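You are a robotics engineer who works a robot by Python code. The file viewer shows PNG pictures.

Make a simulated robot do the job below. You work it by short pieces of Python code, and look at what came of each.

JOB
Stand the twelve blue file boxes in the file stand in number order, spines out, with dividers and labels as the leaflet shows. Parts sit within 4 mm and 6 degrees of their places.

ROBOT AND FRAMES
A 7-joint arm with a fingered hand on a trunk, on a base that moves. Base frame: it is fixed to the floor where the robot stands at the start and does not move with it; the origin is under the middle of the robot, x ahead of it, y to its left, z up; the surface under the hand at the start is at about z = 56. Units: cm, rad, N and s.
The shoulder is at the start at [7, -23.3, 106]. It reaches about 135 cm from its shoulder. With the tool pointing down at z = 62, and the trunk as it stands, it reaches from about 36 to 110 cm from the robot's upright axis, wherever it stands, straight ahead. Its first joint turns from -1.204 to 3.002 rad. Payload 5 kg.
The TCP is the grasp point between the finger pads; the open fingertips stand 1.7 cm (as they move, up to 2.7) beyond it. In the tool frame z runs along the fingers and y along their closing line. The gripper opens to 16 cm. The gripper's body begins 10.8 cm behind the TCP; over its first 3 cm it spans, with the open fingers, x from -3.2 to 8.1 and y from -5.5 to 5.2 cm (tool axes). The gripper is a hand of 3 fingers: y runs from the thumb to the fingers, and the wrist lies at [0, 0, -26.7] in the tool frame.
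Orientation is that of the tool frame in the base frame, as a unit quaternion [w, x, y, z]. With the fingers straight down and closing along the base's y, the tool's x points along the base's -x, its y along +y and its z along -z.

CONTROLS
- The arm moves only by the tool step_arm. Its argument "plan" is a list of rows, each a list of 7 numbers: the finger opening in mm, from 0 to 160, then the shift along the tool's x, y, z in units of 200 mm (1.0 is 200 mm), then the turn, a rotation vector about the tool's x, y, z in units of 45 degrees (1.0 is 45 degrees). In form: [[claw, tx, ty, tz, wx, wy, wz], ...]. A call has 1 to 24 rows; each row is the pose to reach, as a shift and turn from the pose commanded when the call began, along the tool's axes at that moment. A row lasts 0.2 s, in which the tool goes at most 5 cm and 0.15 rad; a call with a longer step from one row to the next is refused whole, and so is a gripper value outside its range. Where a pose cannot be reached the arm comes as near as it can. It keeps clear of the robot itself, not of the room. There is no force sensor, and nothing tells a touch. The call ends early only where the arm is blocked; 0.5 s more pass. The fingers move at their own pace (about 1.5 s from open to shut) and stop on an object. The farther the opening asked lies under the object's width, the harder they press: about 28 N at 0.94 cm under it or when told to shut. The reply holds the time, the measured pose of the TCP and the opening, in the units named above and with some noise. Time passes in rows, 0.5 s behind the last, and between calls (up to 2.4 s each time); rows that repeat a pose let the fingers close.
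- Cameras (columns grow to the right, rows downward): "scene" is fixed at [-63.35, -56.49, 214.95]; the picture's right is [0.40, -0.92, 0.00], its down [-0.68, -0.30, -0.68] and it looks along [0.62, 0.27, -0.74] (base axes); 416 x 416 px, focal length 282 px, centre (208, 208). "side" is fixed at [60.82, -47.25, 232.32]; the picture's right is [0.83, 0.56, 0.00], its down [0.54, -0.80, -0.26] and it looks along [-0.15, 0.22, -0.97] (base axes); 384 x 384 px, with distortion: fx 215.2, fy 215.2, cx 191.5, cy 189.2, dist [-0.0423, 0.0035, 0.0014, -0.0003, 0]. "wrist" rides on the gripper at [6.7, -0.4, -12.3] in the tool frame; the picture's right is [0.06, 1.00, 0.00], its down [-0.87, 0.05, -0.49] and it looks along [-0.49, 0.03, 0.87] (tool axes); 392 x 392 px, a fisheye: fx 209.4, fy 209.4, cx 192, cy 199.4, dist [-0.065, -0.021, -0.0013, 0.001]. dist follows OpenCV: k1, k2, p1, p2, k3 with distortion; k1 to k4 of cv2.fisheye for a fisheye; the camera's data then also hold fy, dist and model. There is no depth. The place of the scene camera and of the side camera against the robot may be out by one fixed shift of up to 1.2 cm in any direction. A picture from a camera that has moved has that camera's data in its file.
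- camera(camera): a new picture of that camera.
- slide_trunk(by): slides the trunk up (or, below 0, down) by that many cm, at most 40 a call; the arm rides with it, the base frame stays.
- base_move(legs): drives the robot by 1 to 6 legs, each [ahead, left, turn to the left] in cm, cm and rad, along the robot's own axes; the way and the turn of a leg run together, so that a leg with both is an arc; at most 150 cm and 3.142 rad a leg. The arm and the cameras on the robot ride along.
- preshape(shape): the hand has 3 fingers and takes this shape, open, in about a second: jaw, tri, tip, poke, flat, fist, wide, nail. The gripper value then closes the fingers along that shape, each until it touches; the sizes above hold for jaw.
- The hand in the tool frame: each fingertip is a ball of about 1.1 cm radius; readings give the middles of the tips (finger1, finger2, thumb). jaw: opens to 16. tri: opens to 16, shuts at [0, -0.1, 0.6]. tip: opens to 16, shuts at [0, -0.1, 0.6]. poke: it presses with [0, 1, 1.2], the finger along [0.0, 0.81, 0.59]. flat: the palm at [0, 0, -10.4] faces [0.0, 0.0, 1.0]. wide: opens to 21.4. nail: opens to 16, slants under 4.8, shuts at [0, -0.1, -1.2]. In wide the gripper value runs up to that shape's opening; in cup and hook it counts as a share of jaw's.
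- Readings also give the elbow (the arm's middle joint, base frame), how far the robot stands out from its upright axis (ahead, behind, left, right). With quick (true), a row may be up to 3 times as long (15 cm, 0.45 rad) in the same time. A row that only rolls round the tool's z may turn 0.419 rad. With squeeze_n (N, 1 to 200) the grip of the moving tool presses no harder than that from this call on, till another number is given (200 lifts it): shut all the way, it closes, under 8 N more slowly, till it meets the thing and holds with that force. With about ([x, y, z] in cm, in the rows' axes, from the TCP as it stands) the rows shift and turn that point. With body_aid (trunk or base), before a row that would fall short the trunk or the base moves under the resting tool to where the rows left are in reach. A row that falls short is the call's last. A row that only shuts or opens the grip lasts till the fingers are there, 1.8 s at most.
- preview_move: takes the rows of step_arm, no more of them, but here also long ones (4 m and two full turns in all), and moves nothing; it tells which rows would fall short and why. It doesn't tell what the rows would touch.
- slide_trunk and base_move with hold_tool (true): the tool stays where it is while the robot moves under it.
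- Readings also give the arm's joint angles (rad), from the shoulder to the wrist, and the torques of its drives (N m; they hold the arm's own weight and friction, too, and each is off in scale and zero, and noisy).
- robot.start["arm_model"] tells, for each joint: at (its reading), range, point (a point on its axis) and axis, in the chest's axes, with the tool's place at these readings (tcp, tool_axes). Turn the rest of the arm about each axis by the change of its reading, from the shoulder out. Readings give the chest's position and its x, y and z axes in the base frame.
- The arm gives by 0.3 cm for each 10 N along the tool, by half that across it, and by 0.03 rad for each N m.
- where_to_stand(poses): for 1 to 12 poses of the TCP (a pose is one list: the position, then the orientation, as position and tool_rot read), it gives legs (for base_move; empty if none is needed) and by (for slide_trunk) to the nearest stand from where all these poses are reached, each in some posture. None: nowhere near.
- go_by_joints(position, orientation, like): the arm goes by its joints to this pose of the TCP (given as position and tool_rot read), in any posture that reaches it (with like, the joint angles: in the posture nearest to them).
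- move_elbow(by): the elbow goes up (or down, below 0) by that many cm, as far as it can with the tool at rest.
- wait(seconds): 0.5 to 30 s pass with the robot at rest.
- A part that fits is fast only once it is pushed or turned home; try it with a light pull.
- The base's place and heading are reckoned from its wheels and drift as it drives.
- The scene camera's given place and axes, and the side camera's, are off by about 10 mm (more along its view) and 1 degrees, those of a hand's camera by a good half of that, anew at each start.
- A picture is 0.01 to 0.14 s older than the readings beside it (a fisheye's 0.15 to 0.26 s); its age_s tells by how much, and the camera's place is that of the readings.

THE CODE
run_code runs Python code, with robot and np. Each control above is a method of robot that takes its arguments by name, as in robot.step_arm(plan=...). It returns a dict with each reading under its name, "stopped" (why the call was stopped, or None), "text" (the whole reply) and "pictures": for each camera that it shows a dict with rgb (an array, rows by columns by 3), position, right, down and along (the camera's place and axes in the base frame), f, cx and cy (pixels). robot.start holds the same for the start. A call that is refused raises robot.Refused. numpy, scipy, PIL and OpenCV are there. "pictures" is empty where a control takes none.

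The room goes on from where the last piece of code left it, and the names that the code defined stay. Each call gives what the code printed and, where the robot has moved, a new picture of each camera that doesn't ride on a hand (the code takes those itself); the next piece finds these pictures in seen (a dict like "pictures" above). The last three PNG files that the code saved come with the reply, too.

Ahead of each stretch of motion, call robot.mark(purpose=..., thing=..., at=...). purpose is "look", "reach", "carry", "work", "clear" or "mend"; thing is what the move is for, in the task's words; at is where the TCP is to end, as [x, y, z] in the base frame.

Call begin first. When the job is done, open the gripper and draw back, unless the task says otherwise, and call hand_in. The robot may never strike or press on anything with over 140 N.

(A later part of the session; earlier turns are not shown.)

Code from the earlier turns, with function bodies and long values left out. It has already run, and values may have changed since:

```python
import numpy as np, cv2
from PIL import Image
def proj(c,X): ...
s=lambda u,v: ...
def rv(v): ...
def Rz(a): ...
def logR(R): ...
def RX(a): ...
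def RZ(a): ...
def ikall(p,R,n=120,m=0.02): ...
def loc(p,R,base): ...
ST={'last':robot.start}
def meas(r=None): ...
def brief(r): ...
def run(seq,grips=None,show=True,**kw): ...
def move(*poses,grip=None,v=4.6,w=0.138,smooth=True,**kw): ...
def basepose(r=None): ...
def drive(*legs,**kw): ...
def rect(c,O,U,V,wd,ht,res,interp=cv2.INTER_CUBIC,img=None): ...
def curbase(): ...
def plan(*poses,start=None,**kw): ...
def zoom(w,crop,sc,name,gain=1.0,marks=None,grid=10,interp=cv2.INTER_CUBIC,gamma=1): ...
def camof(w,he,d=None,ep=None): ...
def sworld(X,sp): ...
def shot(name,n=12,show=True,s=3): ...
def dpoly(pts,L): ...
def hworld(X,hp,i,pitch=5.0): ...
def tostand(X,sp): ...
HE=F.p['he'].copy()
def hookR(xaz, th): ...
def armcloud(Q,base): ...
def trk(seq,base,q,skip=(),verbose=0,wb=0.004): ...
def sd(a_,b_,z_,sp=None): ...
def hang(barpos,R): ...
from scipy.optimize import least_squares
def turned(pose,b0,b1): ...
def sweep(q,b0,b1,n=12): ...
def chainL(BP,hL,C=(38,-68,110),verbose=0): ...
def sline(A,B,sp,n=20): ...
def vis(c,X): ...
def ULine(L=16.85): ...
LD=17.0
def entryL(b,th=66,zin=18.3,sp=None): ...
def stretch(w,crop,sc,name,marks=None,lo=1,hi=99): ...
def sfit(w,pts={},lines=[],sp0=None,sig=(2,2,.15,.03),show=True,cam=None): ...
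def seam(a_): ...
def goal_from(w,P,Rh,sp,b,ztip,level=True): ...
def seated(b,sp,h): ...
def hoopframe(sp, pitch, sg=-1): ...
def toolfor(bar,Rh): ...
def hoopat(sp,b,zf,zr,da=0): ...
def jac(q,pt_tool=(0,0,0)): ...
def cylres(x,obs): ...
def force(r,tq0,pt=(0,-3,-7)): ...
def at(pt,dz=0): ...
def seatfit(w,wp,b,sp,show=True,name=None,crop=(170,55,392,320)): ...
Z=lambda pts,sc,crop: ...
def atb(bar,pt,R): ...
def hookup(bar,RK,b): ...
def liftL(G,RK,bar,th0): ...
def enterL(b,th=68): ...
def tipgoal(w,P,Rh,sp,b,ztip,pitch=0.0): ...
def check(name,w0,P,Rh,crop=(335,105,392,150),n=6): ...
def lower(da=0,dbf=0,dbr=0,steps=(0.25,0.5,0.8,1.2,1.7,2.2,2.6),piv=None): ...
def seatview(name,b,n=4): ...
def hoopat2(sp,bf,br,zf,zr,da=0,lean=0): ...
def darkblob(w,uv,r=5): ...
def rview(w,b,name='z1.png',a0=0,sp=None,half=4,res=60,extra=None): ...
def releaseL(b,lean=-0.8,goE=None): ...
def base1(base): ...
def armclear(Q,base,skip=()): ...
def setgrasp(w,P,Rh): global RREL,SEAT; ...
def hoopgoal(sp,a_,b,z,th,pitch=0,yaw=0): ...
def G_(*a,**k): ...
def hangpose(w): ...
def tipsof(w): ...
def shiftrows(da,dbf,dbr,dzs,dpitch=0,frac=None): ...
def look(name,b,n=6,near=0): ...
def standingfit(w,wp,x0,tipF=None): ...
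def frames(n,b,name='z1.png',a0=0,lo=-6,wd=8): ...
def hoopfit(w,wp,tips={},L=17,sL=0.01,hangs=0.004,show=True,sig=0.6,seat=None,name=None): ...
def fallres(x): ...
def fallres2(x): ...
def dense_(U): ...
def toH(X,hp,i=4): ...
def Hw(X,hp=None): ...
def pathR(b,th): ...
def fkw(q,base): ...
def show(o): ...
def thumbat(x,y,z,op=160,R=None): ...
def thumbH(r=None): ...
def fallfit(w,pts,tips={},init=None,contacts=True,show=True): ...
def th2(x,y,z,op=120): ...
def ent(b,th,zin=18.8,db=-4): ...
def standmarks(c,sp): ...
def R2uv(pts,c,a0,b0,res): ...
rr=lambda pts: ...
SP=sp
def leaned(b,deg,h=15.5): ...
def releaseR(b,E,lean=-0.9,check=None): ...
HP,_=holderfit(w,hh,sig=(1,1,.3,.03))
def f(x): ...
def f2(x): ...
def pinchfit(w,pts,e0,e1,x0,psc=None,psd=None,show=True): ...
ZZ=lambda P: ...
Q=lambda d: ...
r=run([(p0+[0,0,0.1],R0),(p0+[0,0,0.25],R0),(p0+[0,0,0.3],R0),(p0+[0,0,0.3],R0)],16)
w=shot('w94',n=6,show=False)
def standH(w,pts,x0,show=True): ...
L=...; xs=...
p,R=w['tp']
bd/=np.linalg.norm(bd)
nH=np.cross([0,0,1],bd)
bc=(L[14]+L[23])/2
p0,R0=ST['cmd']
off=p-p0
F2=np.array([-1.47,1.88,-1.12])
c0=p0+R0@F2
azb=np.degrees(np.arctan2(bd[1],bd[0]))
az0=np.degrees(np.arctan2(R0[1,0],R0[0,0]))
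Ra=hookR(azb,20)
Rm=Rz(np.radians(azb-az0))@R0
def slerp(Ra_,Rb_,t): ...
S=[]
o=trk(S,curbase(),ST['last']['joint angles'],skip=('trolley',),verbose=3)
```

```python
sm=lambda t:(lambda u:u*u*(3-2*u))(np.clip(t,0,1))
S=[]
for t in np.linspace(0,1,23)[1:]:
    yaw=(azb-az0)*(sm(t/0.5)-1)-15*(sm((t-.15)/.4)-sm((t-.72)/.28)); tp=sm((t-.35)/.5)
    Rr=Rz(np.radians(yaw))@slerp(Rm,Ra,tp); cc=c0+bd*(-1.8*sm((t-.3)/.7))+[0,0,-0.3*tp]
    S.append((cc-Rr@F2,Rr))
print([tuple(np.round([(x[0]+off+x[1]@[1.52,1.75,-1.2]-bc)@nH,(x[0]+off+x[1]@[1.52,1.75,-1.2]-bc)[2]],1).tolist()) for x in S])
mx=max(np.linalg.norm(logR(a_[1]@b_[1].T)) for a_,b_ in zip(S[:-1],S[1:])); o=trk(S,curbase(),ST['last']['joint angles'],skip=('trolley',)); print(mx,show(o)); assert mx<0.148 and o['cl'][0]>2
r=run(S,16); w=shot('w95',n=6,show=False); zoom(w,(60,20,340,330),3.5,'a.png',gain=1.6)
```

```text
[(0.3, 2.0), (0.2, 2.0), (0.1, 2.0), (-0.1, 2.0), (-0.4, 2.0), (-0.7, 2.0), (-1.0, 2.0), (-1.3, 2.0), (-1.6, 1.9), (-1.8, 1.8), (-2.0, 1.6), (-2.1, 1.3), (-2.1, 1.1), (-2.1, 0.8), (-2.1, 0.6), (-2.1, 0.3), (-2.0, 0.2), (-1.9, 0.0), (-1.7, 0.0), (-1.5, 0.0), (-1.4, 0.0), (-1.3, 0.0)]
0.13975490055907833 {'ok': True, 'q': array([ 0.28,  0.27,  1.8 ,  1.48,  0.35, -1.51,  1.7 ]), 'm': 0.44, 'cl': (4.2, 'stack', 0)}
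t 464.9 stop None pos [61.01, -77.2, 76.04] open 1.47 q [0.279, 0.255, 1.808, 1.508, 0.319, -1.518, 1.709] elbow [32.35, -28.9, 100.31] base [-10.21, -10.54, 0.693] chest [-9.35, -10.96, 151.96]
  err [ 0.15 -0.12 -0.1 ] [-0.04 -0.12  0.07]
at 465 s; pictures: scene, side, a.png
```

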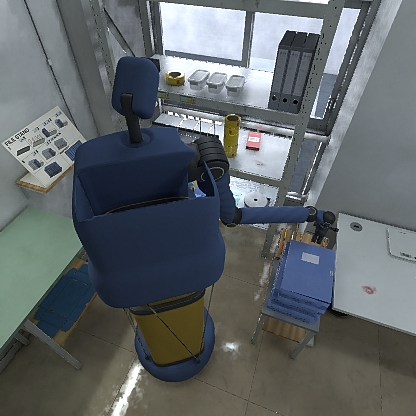

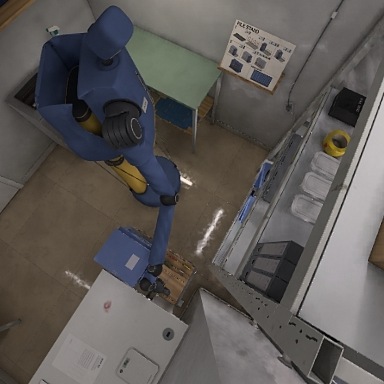

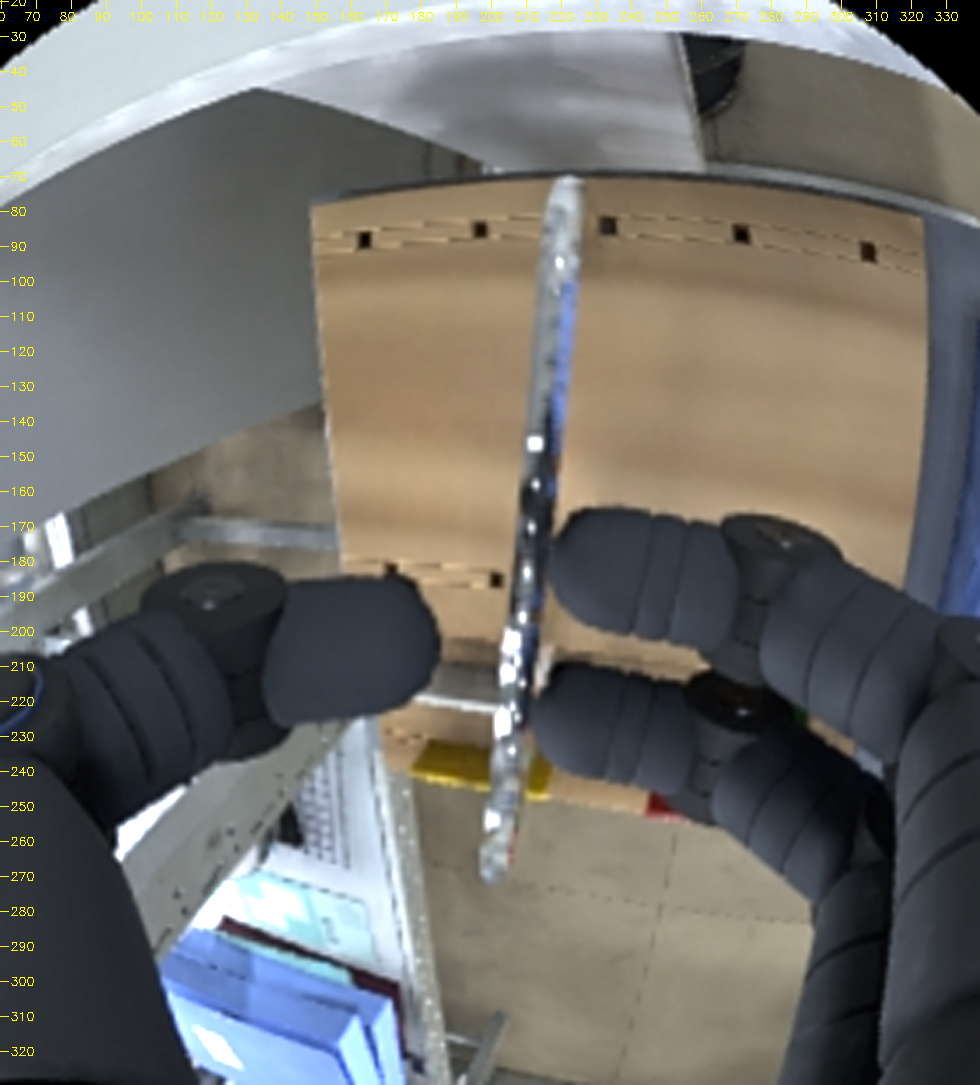

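```python
def endfit(w,pts,e0,e1,x0):
    c=camof(w,HE)
    def L_(x): return hworld((ULine(LD-.28)+[0,0,LD-.28])@(RZ(x[2])@RX(x[3])).T+[x[0],x[1],.28],HP,4)
    def f(x):
        Up=proj(c,dense_(L_(x))); d=(np.array(e1)-e0); d/=np.linalg.norm(d); t=Up@d
        return np.r_[dpoly(pts,Up[len(Up)//2-55:len(Up)//2+55])/.8,(Up[t.argmax()]-e1)/1.5,(Up[t.argmin()]-e0)/1.5,(x[:2]-x0[:2])/.4]
    o=least_squares(f,x0); L=L_(o.x); p,R=w['tp']
    print(o.x[:2],np.degrees(o.x[2:]),'rms %.2f'%np.sqrt((o.fun**2).mean()),'bar',toH(L[[14,23]],HP).round(2),'in tool',((L[[14,23]]-p)@R).round(2)); return o.x,L
xs,L=endfit(w,ZZ([(560,260),(551,340),(543,420),(535,500),(524,600),(514,690),(506,770),(498,830)]),ZZ([(492,872)])[0],ZZ([(567,190)])[0],xs)
p,R=w['tp']; bc=(L[14]+L[23])/2; print((bc-p)@R)
```

```text
[ 7.3  -8.54] [-6.61  8.9 ] rms 0.35 bar [[  1.54 -10.47  16.8 ]
 [ 12.46 -11.74  16.8 ]] in tool [[-5.36  0.56 -0.8 ]
 [ 5.64  0.57 -0.78]]
[ 0.14  0.56 -0.79]
at 465 s; pictures: none, as the robot has not moved
```

```python
p0,R0=ST['cmd']; b0=(bc-p)@R
S=[(p0+R0@(b0-np.array([0,y_,z_])),R0) for y_,z_ in ((0.45,-1.3),(0.5,-1.9),(0.8,-2.5),(1.2,-2.85))]
r=run(S+[S[-1]],[16]*4+[0],squeeze_n=10); print(r['fingertips']); w=shot('w96',n=4,show=False)
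robot.mark(purpose='carry',thing='divider',at=[float(x) for x in sd(7.5,-16,15.5,SP)])
p0,R0=ST['cmd']; S=[(p0+[0,0,z_]+nH*b_,hookR(azb,t_)) for z_,b_,t_ in ((0.3,0.6,20),(0.6,1.4,21),(1.0,2.1,22),(1.7,2.5,24),(2.8,2.6,27),(4,2.6,31),(5,2.6,35))]
r=run(S,0); print(r['fingertips']); w2=shot('w97',n=6,show=False)
Image.fromarray(np.hstack([zoom(x,(100,40,360,330),3,None,gain=1.6) for x in (w,w2)])).save('a.png')
```

```text
t 467.3 stop None pos [62.49, -77.15, 74.37] open 0.0 q [0.291, 0.269, 1.812, 1.457, 0.319, -1.477, 1.705] elbow [32.97, -29.0, 101.02] base [-10.21, -10.54, 0.693] chest [-9.34, -10.97, 151.96]
  err [ 0.33  0.12 -0.05] [-0.04 -0.12  0.07]
[[1.54, 0.53, -1.25], [-1.45, 0.52, -1.19], [0.0, -0.84, -1.38]]
t 470.6 stop None pos [64.92, -77.5, 79.18] open 0.0 q [0.538, 0.349, 2.1, 1.548, 0.145, -1.478, 1.506] elbow [43.45, -25.14, 106.67] base [-10.21, -10.54, 0.693] chest [-9.31, -10.9, 151.93]
  err [ 0.16 -0.13 -0.24] [-0.12 -0.31  0.14]
[[1.54, 0.53, -1.25], [-1.45, 0.52, -1.19], [0.02, -0.66, -1.35]]
at 473 s; pictures: scene, side, a.png
```

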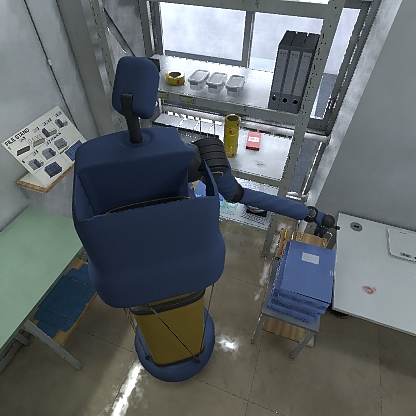

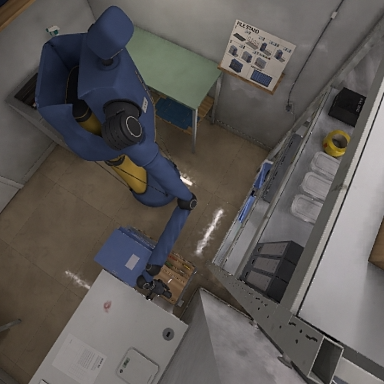

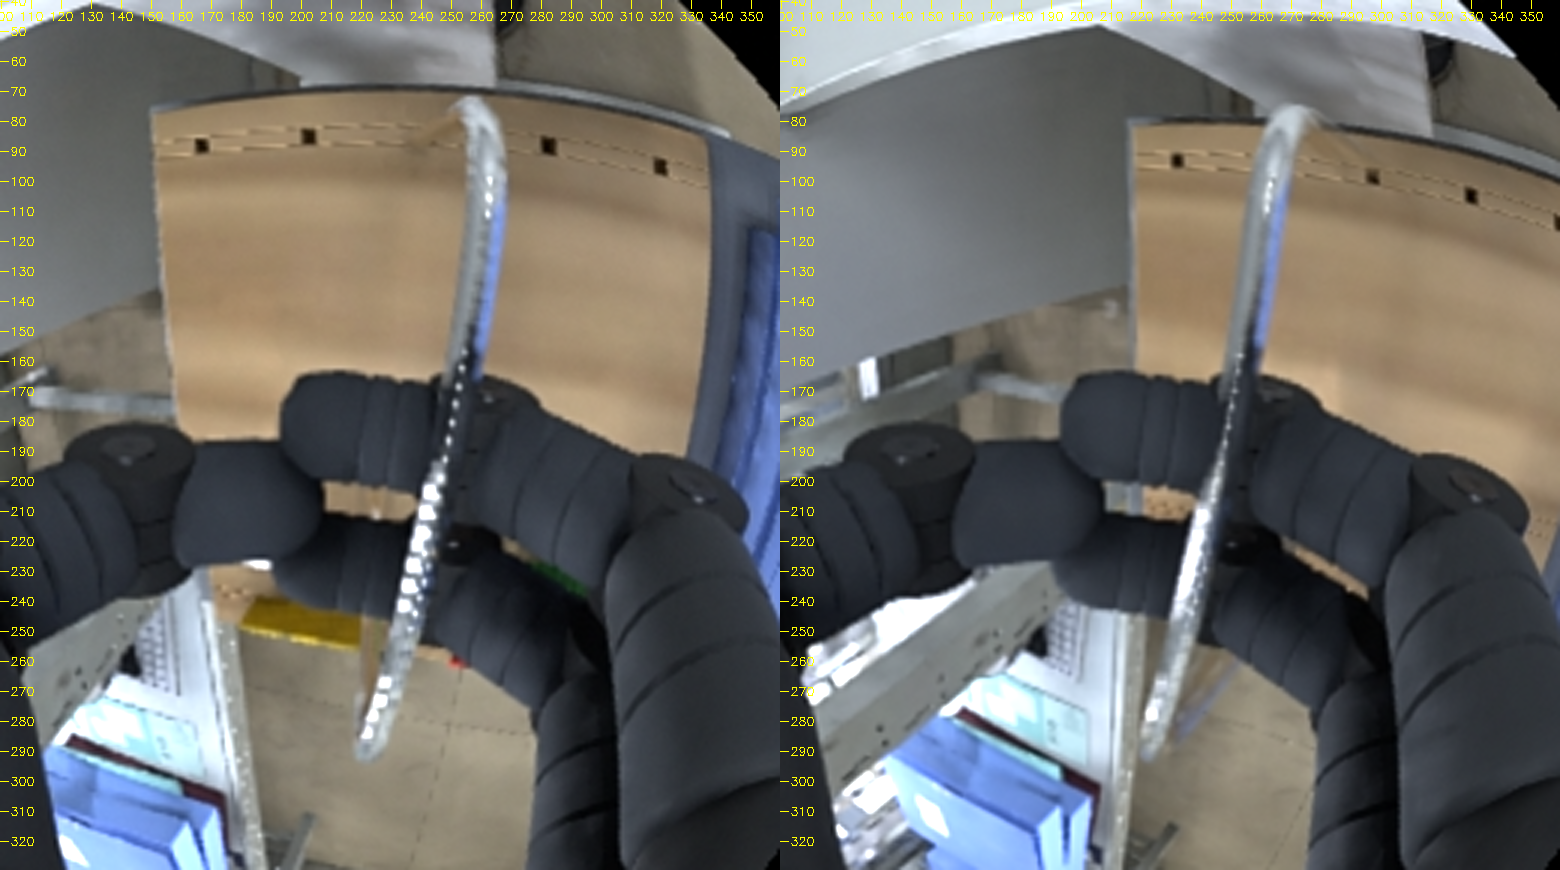

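```python
SEAT=np.array([0,2.2,-2.8]); RREL=hookR(0,57).T; Bc=curbase(); q0=np.array(ST['last']['joint angles']); TH=58
best=[]
for h2 in (1.45,1.6,1.8):
  for a0,y0 in ((-26,42),(-24,30)):
    BR=(Bc[0],Bc[1],h2,Bc[3]); CR=hang(sd(a0,-26,20.5,SP),hookR(4.1-y0,TH)); Cp=turned(CR,BR,Bc)
    S=plan(hang([65,-73,92],hookR(azb,46)),hang([67,-62,104],hookR((azb+np.degrees(np.arctan2(Cp[1][1,0],Cp[1][0,0])))/2,56)),Cp,v=4.2,w=0.1)
    o=trk(S,Bc,q0)
    if not o['ok']: print(h2,'fail'); continue
    Wp=[hang(sd(-9,-23,18.6,SP),hookR(4.1-y0*.7,TH)),hang(sd(2,-20,18.5,SP),hookR(4.1-y0*.25,TH)),hang(sd(7.5,-16.5,18.4,SP),hookR(4.1,TH))]
    S2=plan(*Wp,start=CR,v=3,w=.08)+[hang(sd(7.5,-16,z_,SP),hookR(4.1,TH)) for z_ in (17,15)]
    o2=trk(S2,BR,o['q']); print(h2,a0,y0,Cp[0].round(),o['m'],o['cl'],o['q'],sweep(o['q'],Bc,BR),show(o2))
    Q=ikall(*loc(*S2[-6],BR),n=14,m=.1); Q=Q[(Q[:,1]<1.57)&(Q[:,5]<-.5)]; print('    ',[(round(q[4],1),round(cc,1)) for q,cc in zip(Q.tolist(),armclear(Q,BR)[0].tolist())])
```

```text
1.45 -26 42 [ 77. -26. 113.] 0.04 (7.2, 'stack', 0) [ 1.05 -0.36  1.7   2.29  0.08 -1.47  1.66] (12.0, 'beam') {'ok': True, 'q': array([ 0.99,  0.41,  1.6 ,  1.15, -0.05, -1.72,  1.49]), 'm': 0.07, 'cl': (1.4, 'beam', 8)}
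     [(-1.2, 3.7), (-1.0, 3.7), (-0.8, 3.7), (-0.6, 3.7), (-0.3, 3.7), (-0.1, 2.7), (0.1, 1.4), (0.3, 0.1), (0.6, -1.0), (0.8, -2.0), (1.0, -2.8), (1.2, -2.7)]
1.45 -24 30 [ 78. -27. 113.] 0.11 (7.2, 'stack', 0) [ 1.07 -0.24  1.74  2.22  0.01 -1.7   1.58] (10.1, 'beam') {'ok': True, 'q': array([ 0.99,  0.41,  1.6 ,  1.15, -0.04, -1.72,  1.48]), 'm': 0.19, 'cl': (1.4, 'beam', 7)}
     [(-1.0, 4.0), (-0.8, 4.0), (-0.6, 4.0), (-0.3, 3.9), (-0.1, 2.6), (0.1, 1.4), (0.3, 0.2), (0.6, -0.9), (0.8, -1.9), (1.0, -2.5)]
1.6 -26 42 [ 74. -39. 113.] 0.21 (7.2, 'stack', 0) [ 1.11 -0.17  1.84  2.31  0.1  -1.54  1.57] (12.1, 'beam') {'ok': True, 'q': array([ 0.93,  0.56,  1.72,  1.17, -0.02, -1.77,  1.44]), 'm': 0.19, 'cl': (1.4, 'beam', 8)}
     [(-1.0, 3.7), (-0.8, 3.7), (-0.6, 3.7), (-0.3, 3.7), (-0.1, 2.7), (0.1, 1.4), (0.3, 0.2), (0.6, -0.8), (0.8, -1.8), (1.0, -2.4)]
1.6 -24 30 [ 75. -40. 113.] 0.17 (7.2, 'stack', 0) [ 1.07 -0.06  1.83  2.24  0.05 -1.76  1.51] (10.1, 'beam') {'ok': True, 'q': array([ 0.93,  0.56,  1.72,  1.17, -0.01, -1.77,  1.43]), 'm': 0.17, 'cl': (1.4, 'beam', 7)}
     [(-0.8, 4.0), (-0.6, 4.0), (-0.3, 3.9), (-0.1, 2.6), (0.1, 1.4), (0.3, 0.3), (0.6, -0.7), (0.8, -1.6)]
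1.8 -26 42 [ 66. -55. 113.] 0.2 (7.2, 'stack', 0) [ 1.11  0.1   1.97  2.31  0.11 -1.63  1.51] (9.9, 'leaf') {'ok': True, 'q': array([ 0.8 ,  0.76,  1.92,  1.15,  0.01, -1.8 ,  1.4 ]), 'm': 0.15, 'cl': (1.4, 'beam', 8)}
     [(-0.8, 3.7), (-0.6, 3.7), (-0.3, 3.7), (-0.1, 2.6), (0.1, 1.4), (0.3, 0.3), (0.6, -0.7), (0.8, -1.5)]
1.8 -24 30 [ 68. -56. 113.] 0.16 (7.2, 'stack', 0) [ 1.04  0.2   1.96  2.24  0.08 -1.85  1.46] (10.1, 'beam') {'ok': True, 'q': array([ 0.8 ,  0.76,  1.92,  1.15,  0.01, -1.8 ,  1.4 ]), 'm': 0.13, 'cl': (1.4, 'beam', 7)}
     [(-0.6, 4.0), (-0.3, 3.8), (-0.1, 2.6), (0.1, 1.5), (0.3, 0.4), (0.6, -0.6)]
at 473 s; pictures: none, as the robot has not moved
```

```python
BR=(Bc[0],Bc[1],1.6,Bc[3]); CR=hang(sd(-26,-26,20.5,SP),hookR(4.1-42,TH)); Cp=turned(CR,BR,Bc)
S=plan(hang([65,-73,92],hookR(azb,46)),hang([67,-62,104],hookR((azb+np.degrees(np.arctan2(Cp[1][1,0],Cp[1][0,0])))/2,56)),Cp,v=4.0,w=0.1)
r=run(S,0); print(sweep(np.array(r['joint angles']),curbase(),BR))
drive([0,0,1.585-basepose()[2]]); ST['cmd']=meas()
r=move(hang(sd(-20,-25,19.6,SP),hookR(4.1-38,TH)),v=2.5,w=.07)
r=robot.move_elbow(by=-5); ST['last']=r; brief(r)
w=shot('w98',n=10,show=False); c=camof(w,HE)
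zoom(w,(0,0,392,392),3,'a.png',gain=1.5,grid=20,marks=standmarks(c,SP))
```

```text
t 478.7 stop None pos [73.87, -38.98, 112.89] open 0.0 q [1.175, -0.152, 1.904, 2.334, 0.028, -1.567, 1.552] elbow [46.39, 12.69, 129.28] base [-10.21, -10.54, 0.693] chest [-9.18, -10.41, 151.95]
  err [ 0.14 -0.02 -0.01] [ 0.06 -0.13  0.27]
(12.7, 'beam')
t 489.7 stop None pos [65.21, 36.4, 112.91] open 0.0 q [1.168, -0.152, 1.897, 2.334, 0.028, -1.569, 1.562] elbow [7.7, 47.81, 128.95] base [-10.0, -10.36, 1.578] chest [-9.31, -9.91, 151.88]
  meas-cmd [ 0.05 -0.21  0.01] [0.29 0.14 0.42]
t 491.7 stop None pos [69.5, 39.81, 111.99] open 0.0 q [1.087, -0.096, 1.813, 2.211, 0.019, -1.588, 1.621] elbow [10.97, 46.16, 124.88] base [-10.0, -10.36, 1.577] chest [-9.39, -9.82, 151.87]
  err [-0.11  0.17 -0.01] [ 0.07  0.03 -0.24]
t 493.0 stop None pos [69.49, 39.81, 111.95] open 0.0 q [0.972, -0.108, 1.655, 2.208, 0.422, -1.593, 1.407] elbow [10.55, 43.17, 119.96] base [-10.0, -10.36, 1.577] chest [-9.38, -9.85, 151.83]
at 496 s; pictures: scene, side, a.png
```

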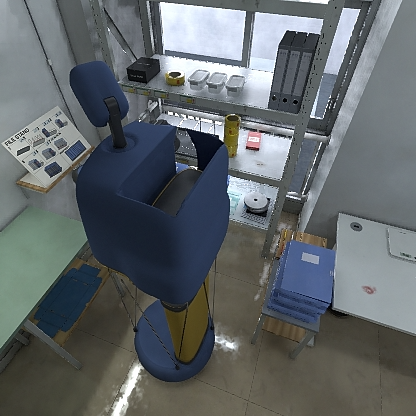

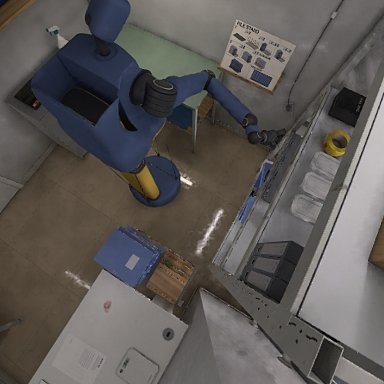

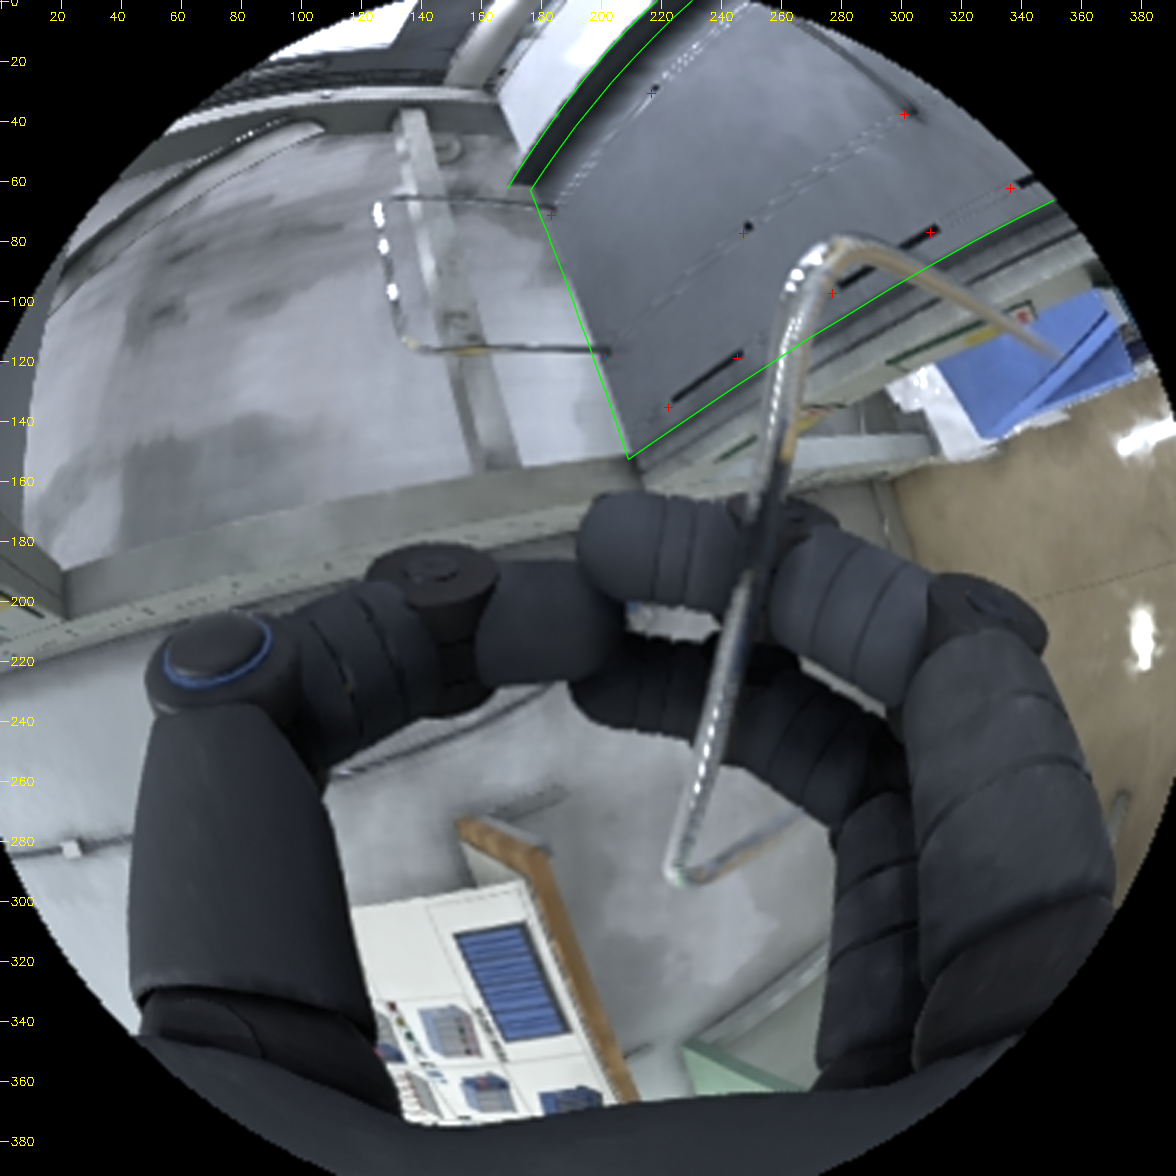

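```python
pts={'hF1':darkblob(w,s(749,227),4),'hB1':darkblob(w,s(656,88),3),'sL0':np.array(s(672,401)),'sR0':np.array(s(743,352)),'sR1':np.array(s(938,227)),'hF2':np.array(s(913,110)),'hF0':np.array(s(607,351))}
SP=sfit(w,pts,sp0=SP)
wp=Z([(1030,337),(980,308),(930,281),(880,256),(840,247),(812,262),(796,300),(785,370),(772,460),(756,550),(740,620),(720,700),(705,765),(687,825),(677,866),(692,878),(730,862),(775,835)],3,(0,0))
P,Rh,Lf=hoopfit(w,wp,tips={1:s(1058,356)},name='a.png'); setgrasp(w,P,Rh)
Bc=curbase()
Wp=[hang(sd(-9,-23,18.6,SP),hookR(4.1-29,TH)),hang(sd(2,-20,18.5,SP),hookR(4.1-10,TH)),hoopgoal(SP,7.3,-16.5,18.4,TH),hoopgoal(SP,7.5,-16,18.0,TH)]
S2=plan(*Wp,v=2.6,w=.07)+[hoopgoal(SP,7.5,-16,z_,TH) for z_ in (17.75,17.5)]
Q=ikall(*loc(*ST['cmd'],Bc),n=16,m=.05); Q=Q[(Q[:,1]<1.57)&(Q[:,5]<-.5)&(Q[:,6]>0)]
for q in Q:
    o=trk(S2,Bc,q); print(q,armcloud(q[None],Bc)[0][0,3].round(),o.get('m'),o['cl'],o['q'])
```

```text
sp [85.993, 62.435, 92.1, 0.064] dx [0.008, -0.7, 0.086, -0.008] sd [0.055, 0.06, 0.075, 0.003] res [ 0.3  0.1  0.5 -0.4 -0.1  0.5 -0.6 -0.   0.5  0.3 -1.2 -0.2  1.1 -0.4]
seat [ 0.17  2.21 -3.02] L 17.00 rot [-0.39  0.35  0.45] rms 0.99 tips [-14.31 -29.15   2.52 -26.22 -20.04   2.62] sd [0.05 0.07 0.07 0.06 0.05 0.05]
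[ 1.39  0.16  2.26  2.14 -1.27 -1.65  2.32] [ 24.  50. 140.] 0.12 (1.5, 'beam', 7) [ 1.02  0.59  1.89  1.14 -0.88 -1.82  2.13]
[ 1.33  0.09  2.19  2.16 -1.08 -1.63  2.23] [ 21.  50. 137.] 0.13 (1.5, 'beam', 7) [ 1.02  0.58  1.88  1.14 -0.83 -1.82  2.1 ]
[ 1.28  0.04  2.12  2.16 -0.88 -1.61  2.14] [ 18.  50. 134.] 0.15 (1.5, 'beam', 7) [ 1.01  0.56  1.84  1.17 -0.69 -1.81  1.98]
[ 1.24  0.    2.05  2.17 -0.68 -1.6   2.03] [ 16.  49. 132.] 0.16 (1.5, 'beam', 7) [ 1.    0.55  1.82  1.19 -0.6  -1.81  1.91]
[ 1.19 -0.03  1.98  2.18 -0.49 -1.59  1.92] [ 14.  48. 130.] 0.17 (1.5, 'beam', 7) [ 0.99  0.54  1.79  1.2  -0.46 -1.8   1.81]
[ 1.15 -0.06  1.91  2.18 -0.29 -1.58  1.81] [ 13.  47. 128.] 0.18 (1.5, 'beam', 7) [ 0.98  0.53  1.74  1.22 -0.29 -1.79  1.67]
[ 1.1  -0.08  1.84  2.18 -0.1  -1.58  1.7 ] [ 12.  46. 126.] 0.18 (1.5, 'beam', 7) [ 0.97  0.52  1.71  1.23 -0.14 -1.79  1.56]
[ 1.05 -0.09  1.77  2.18  0.1  -1.58  1.59] [ 11.  45. 123.] 0.18 (1.5, 'beam', 7) [ 0.96  0.52  1.68  1.23 -0.04 -1.79  1.48]
[ 1.   -0.09  1.7   2.18  0.29 -1.58  1.48] [ 11.  44. 121.] 0.18 (1.2, 'beam', 10) [ 0.95  0.52  1.64  1.23  0.13 -1.79  1.35]
[ 0.95 -0.09  1.63  2.18  0.49 -1.59  1.37] [ 11.  42. 119.] 0.17 (0.3, 'beam', 10) [ 0.93  0.53  1.6   1.22  0.29 -1.79  1.23]
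[ 0.89 -0.08  1.55  2.17  0.68 -1.6   1.26] [ 12.  40. 117.] 0.17 (-0.4, 'beam', 9) [ 0.92  0.53  1.57  1.21  0.42 -1.8   1.13]
[ 0.83 -0.06  1.48  2.16  0.88 -1.61  1.16] [ 13.  38. 114.] 0.16 (-1.1, 'beam', 10) [ 0.91  0.55  1.52  1.19  0.6  -1.81  0.99]
[ 0.77 -0.04  1.4   2.16  1.08 -1.63  1.06] [ 14.  36. 112.] 0.14 (-1.7, 'beam', 8) [ 0.9   0.56  1.5   1.17  0.7  -1.81  0.91]
[ 0.69 -0.01  1.32  2.14  1.27 -1.65  0.98] [ 16.  33. 109.] 0.13 (-2.0, 'beam', 8) [ 0.89  0.56  1.48  1.16  0.77 -1.82  0.85]
at 496 s; pictures: a.png
```

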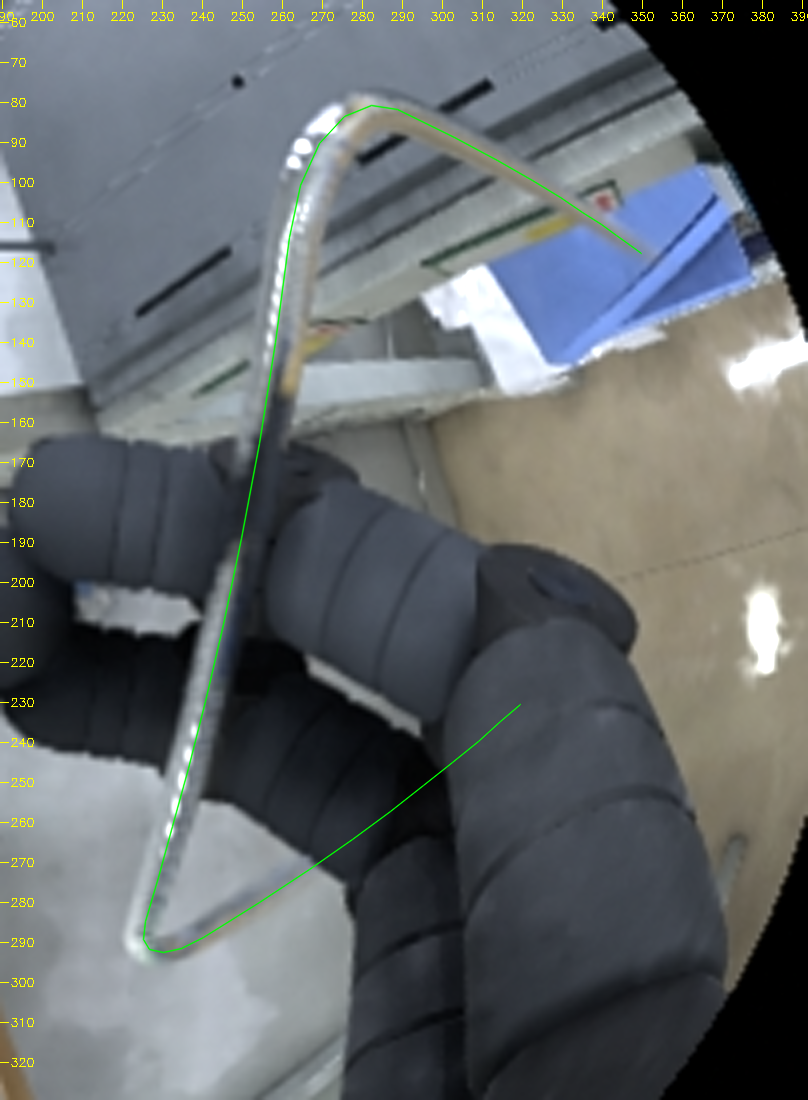

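```python
r=robot.move_elbow(by=10); ST['last']=r; brief(r); TH=62
Wp=[hang(sd(-9,-23,18.6,SP),hookR(4.1-29,TH)),hang(sd(2,-20,18.5,SP),hookR(4.1-10,TH)),hoopgoal(SP,7.2,-16.5,18.4,TH),hoopgoal(SP,7.6,-16,18.0,TH)]
S2=plan(*Wp,v=2.4,w=.06)+[hoopgoal(SP,7.6,-16,z_,TH) for z_ in (17.75,17.5)]
o=trk(S2,curbase(),r['joint angles']); print(show(o)); assert o['cl'][0]>2
r=run(S2); w=look('w99',-16,n=8,near=15); frames(6,-16,a0=15,lo=-3,wd=7,name='a.png')
```

```text
t 500.7 stop None pos [69.43, 40.01, 112.05] open 0.0 q [1.208, -0.047, 1.986, 2.208, -0.433, -1.593, 1.864] elbow [13.4, 48.75, 130.6] base [-10.0, -10.36, 1.577] chest [-9.35, -9.8, 151.82]
{'ok': True, 'q': array([ 1.03,  0.55,  1.84,  1.2 , -0.42, -1.81,  1.72]), 'm': 0.16, 'cl': (2.9, 'beam', 8)}
t 505.5 stop None pos [94.06, 50.97, 110.25] open 0.0 q [1.047, 0.525, 1.833, 1.265, -0.387, -1.834, 1.688] elbow [44.04, 37.02, 127.68] base [-10.0, -10.36, 1.577] chest [-8.94, -9.98, 151.85]
  err [-0.17  0.32  0.12] [ 0.15 -0.1  -0.06]
tips [[ 15.   -15.69   0.88]
 [ -0.   -15.66   0.85]] apparent [[ 15.06 -15.46   0.  ]]
at 511 s; pictures: scene, side, z1.png, z2.png, a.png
```

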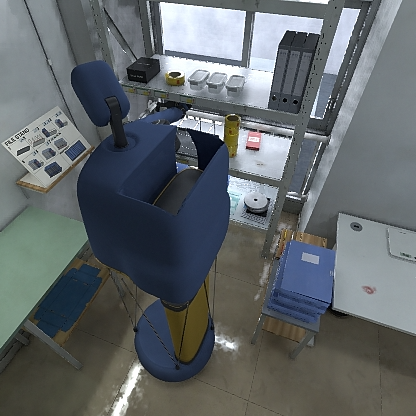

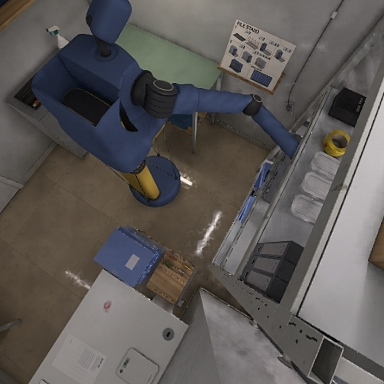

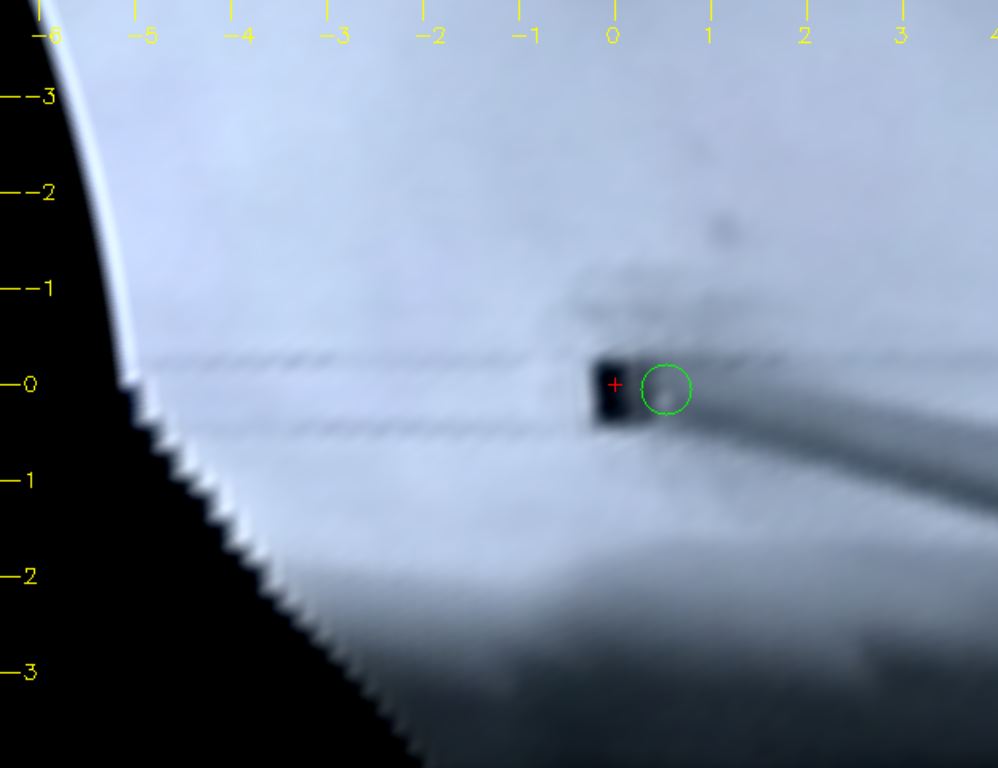

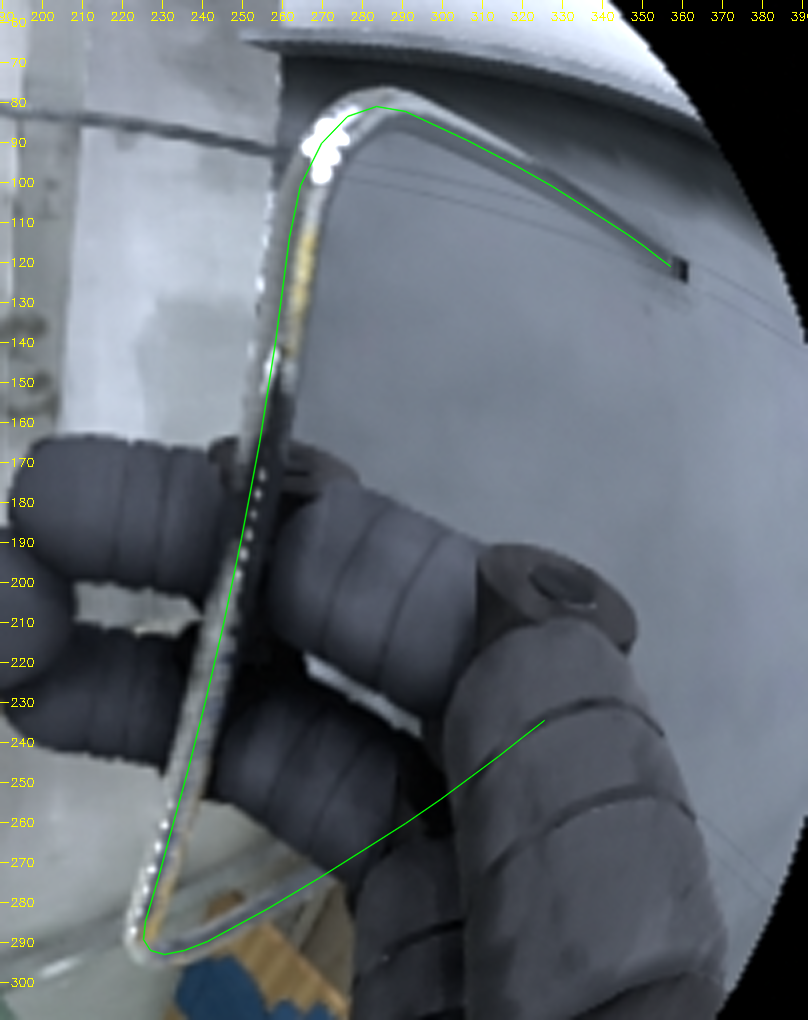

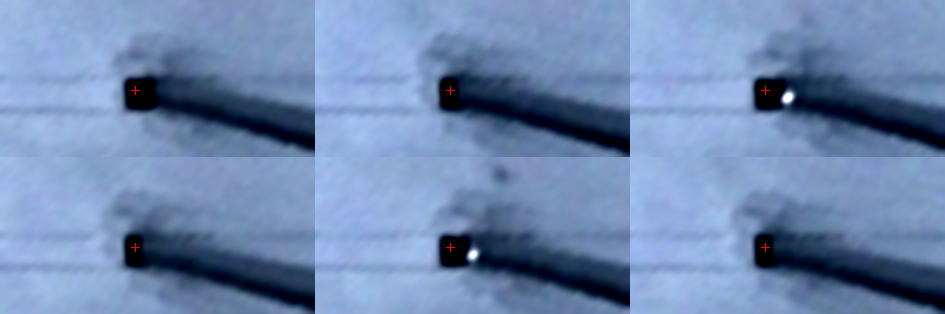

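```python
w=shot('w100',n=16,show=False); c=camof(w,HE); A=RZ(SP[3]); P,Rh=hangpose(w); zb=tostand(P,SP)[0]
im=rect(dict(c,rgb=w['rgb']),sworld([-1.5,-17.5,zb[2]],SP),A[:,1],A[:,0],3.6,18,60); im=(255*np.clip(im/255*1.3,0,1)**.7).astype(np.uint8).copy()
for k in (-1,-.5,0,.5,1,1.5):
    for y0 in range(0,1080,120): cv2.line(im,(int((k+1.5)*60),y0),(int((k+1.5)*60),y0+12),(255,255,0) if k else (255,0,0),1)
im2=rect(dict(c,rgb=w['rgb']),sworld([-3,-25,0],SP),A[:,1],A[:,0],29,24,45); g=im2.mean(2); g=np.clip((g-cv2.GaussianBlur(g,(0,0),12))*14+128,0,255).astype(np.uint8); im2=np.dstack([g]*3).copy()
for a_ in (0,15):
    for b_ in (-22,-16,-10,-5,0): cv2.drawMarker(im2,(int((b_+25)*45),int((a_+3)*45)),(255,0,0),cv2.MARKER_CROSS,9,1)
Image.fromarray(np.hstack([im,im2])).save('a.png'); print(zb,tostand(tipsof(w),SP))
```

```text
[  7.46 -15.68  17.58] [[ 15.   -15.69   0.88]
 [ -0.   -15.66   0.85]]
at 518 s; pictures: a.png
```

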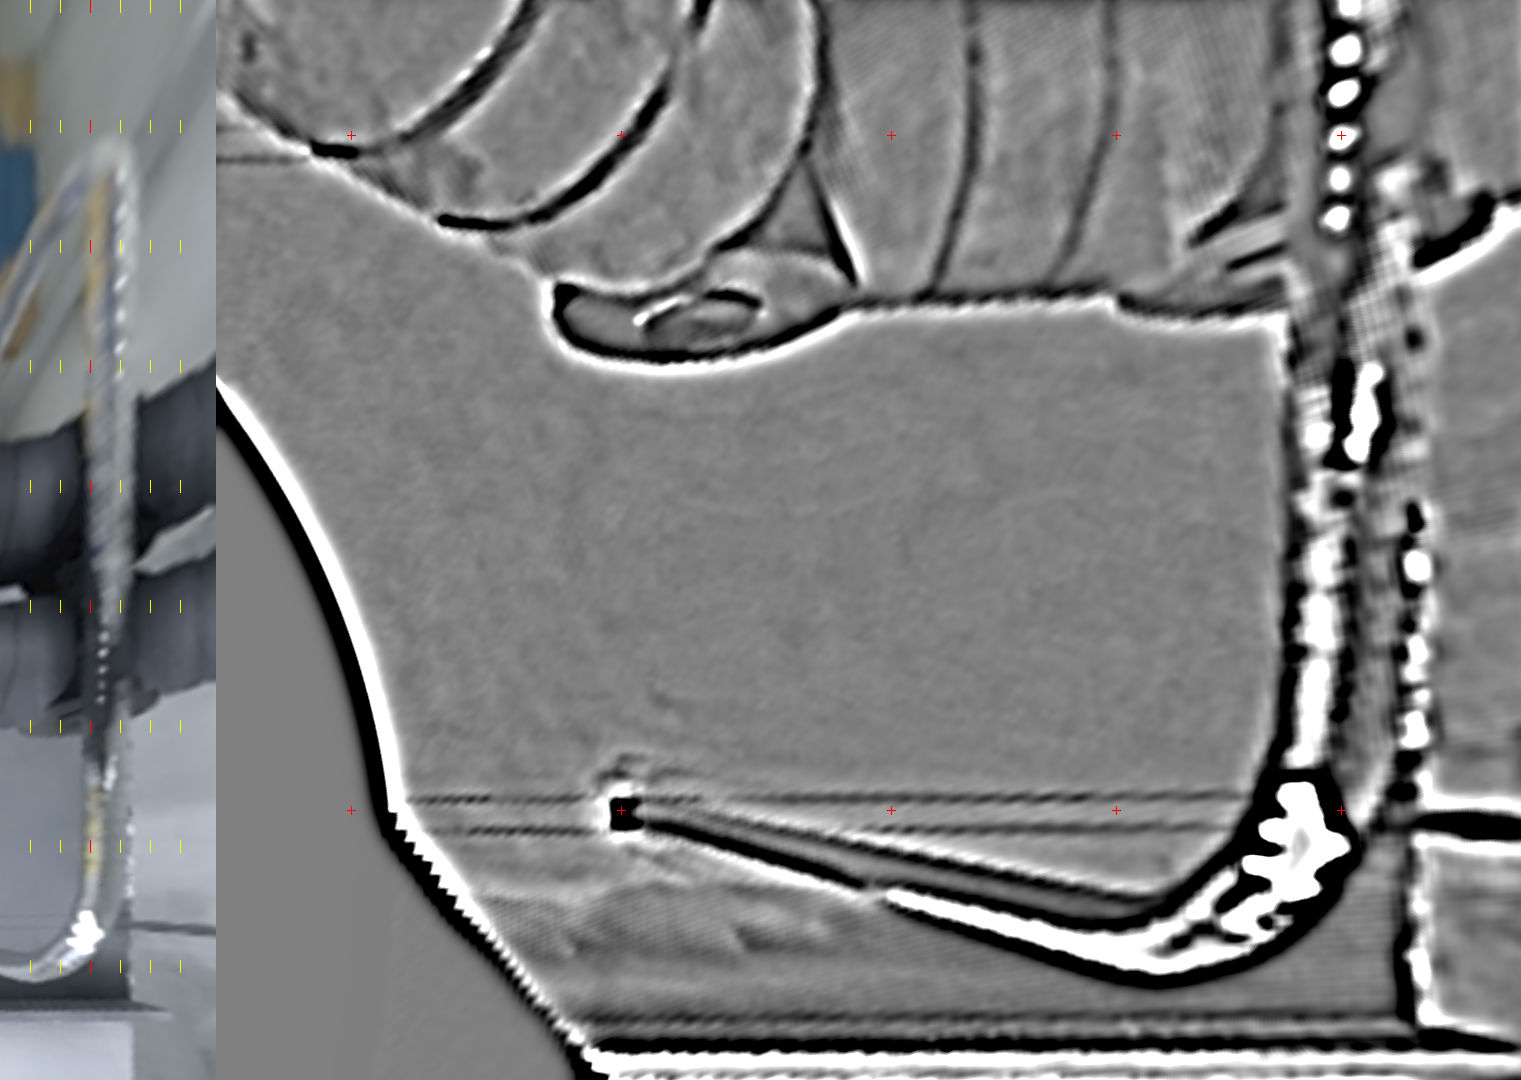

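```python
r=run(shiftrows(0.1,-0.3,-0.17,[0.03,0.08,0.16,0.25,0.33],frac=[.2,.5,.8,1,1])); w=look('w101',-16,n=8,near=15); frames(9,-16,a0=15,lo=-3,wd=7,name='a.png')
```

```text
t 521.1 stop None pos [94.09, 50.6, 109.94] open 0.0 q [1.044, 0.532, 1.84, 1.258, -0.387, -1.843, 1.679] elbow [44.25, 36.57, 127.37] base [-10.0, -10.36, 1.577] chest [-8.95, -9.97, 151.85]
  err [-0.22  0.18  0.14] [ 0.15 -0.12 -0.3 ]
tips [[ 15.05 -15.96   0.63]
 [  0.05 -16.04   0.61]] apparent [[ 15.09 -15.79   0.  ]]
at 528 s; pictures: scene, side, z1.png, z2.png, a.png
```

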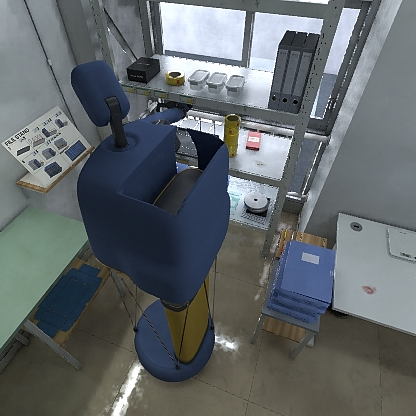

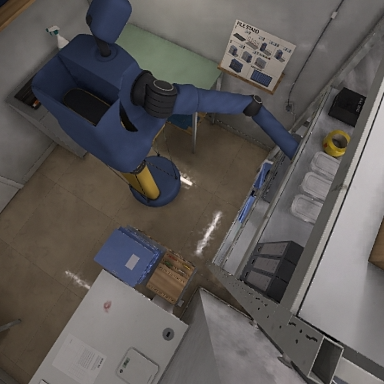

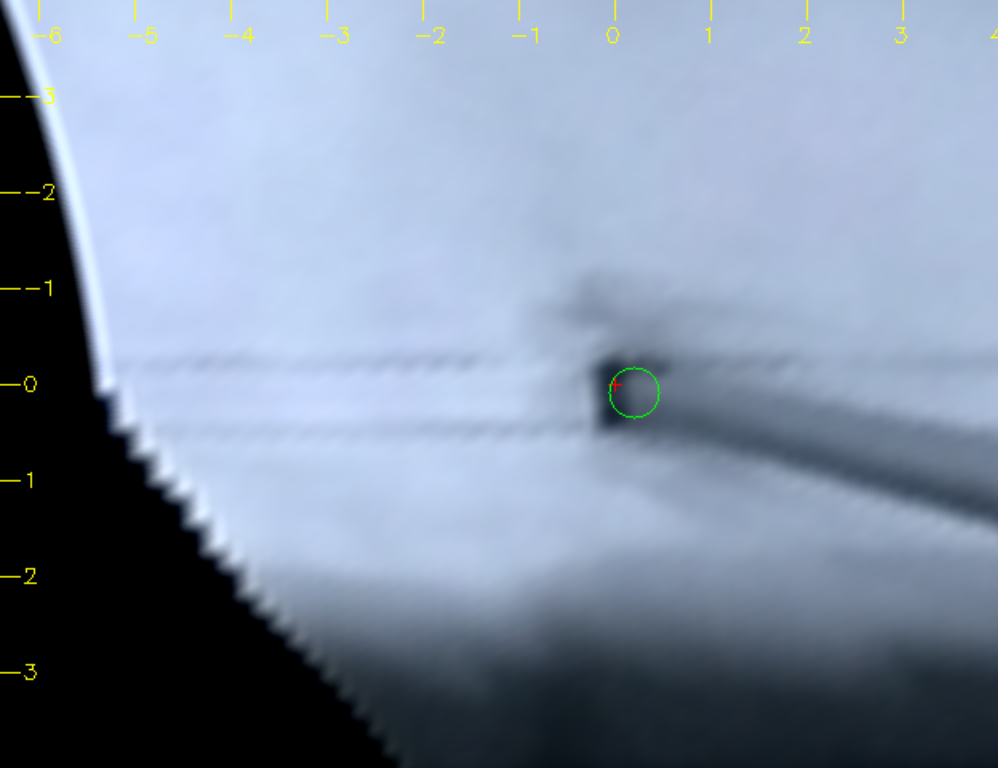

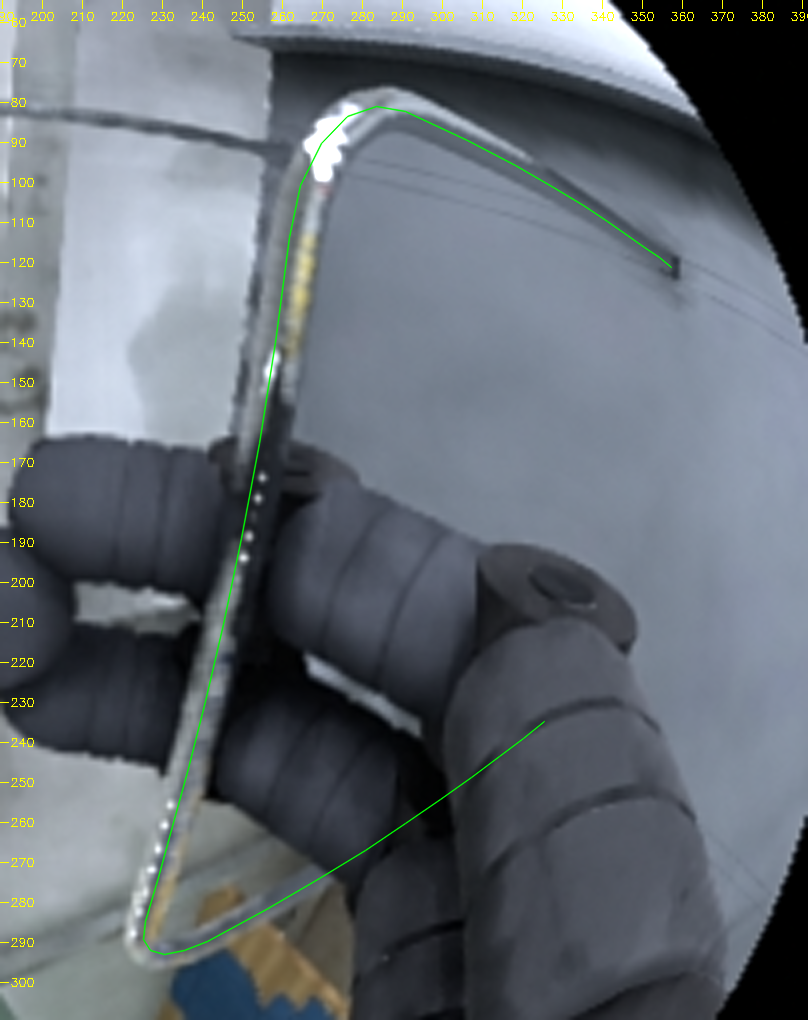

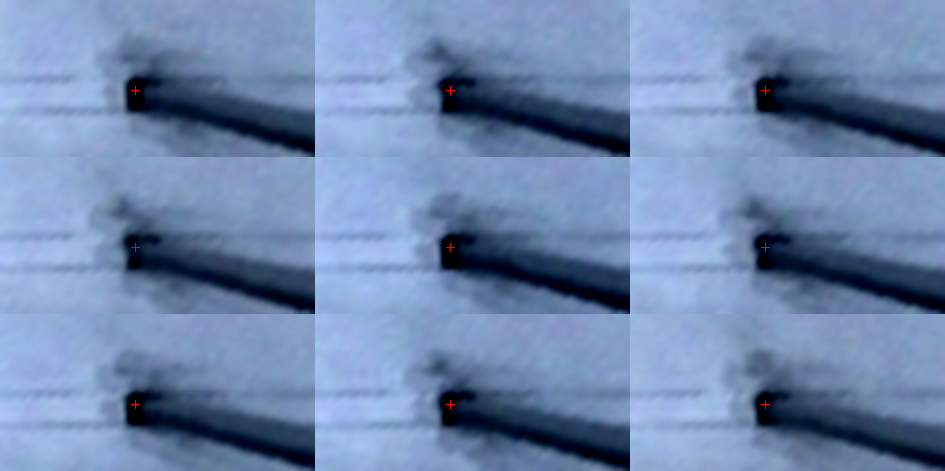

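```python
r=run(shiftrows(0,0,0,[0.08,0.18,0.3,0.45,0.65,0.9])); w=look('w102',-16,n=6,near=15)
```

```text
t 531.1 stop None pos [94.15, 50.55, 109.12] open 0.0 q [1.035, 0.532, 1.847, 1.248, -0.386, -1.833, 1.672] elbow [44.41, 36.95, 127.18] base [-10.0, -10.36, 1.577] chest [-8.93, -9.98, 151.85]
  err [-0.16  0.13  0.22] [ 0.15 -0.08 -0.14]
tips [[ 15.05 -15.97  -0.3 ]
 [  0.05 -16.06  -0.32]] apparent [[ 15.03 -16.05   0.  ]]
at 533 s; pictures: scene, side, z1.png, z2.png
```

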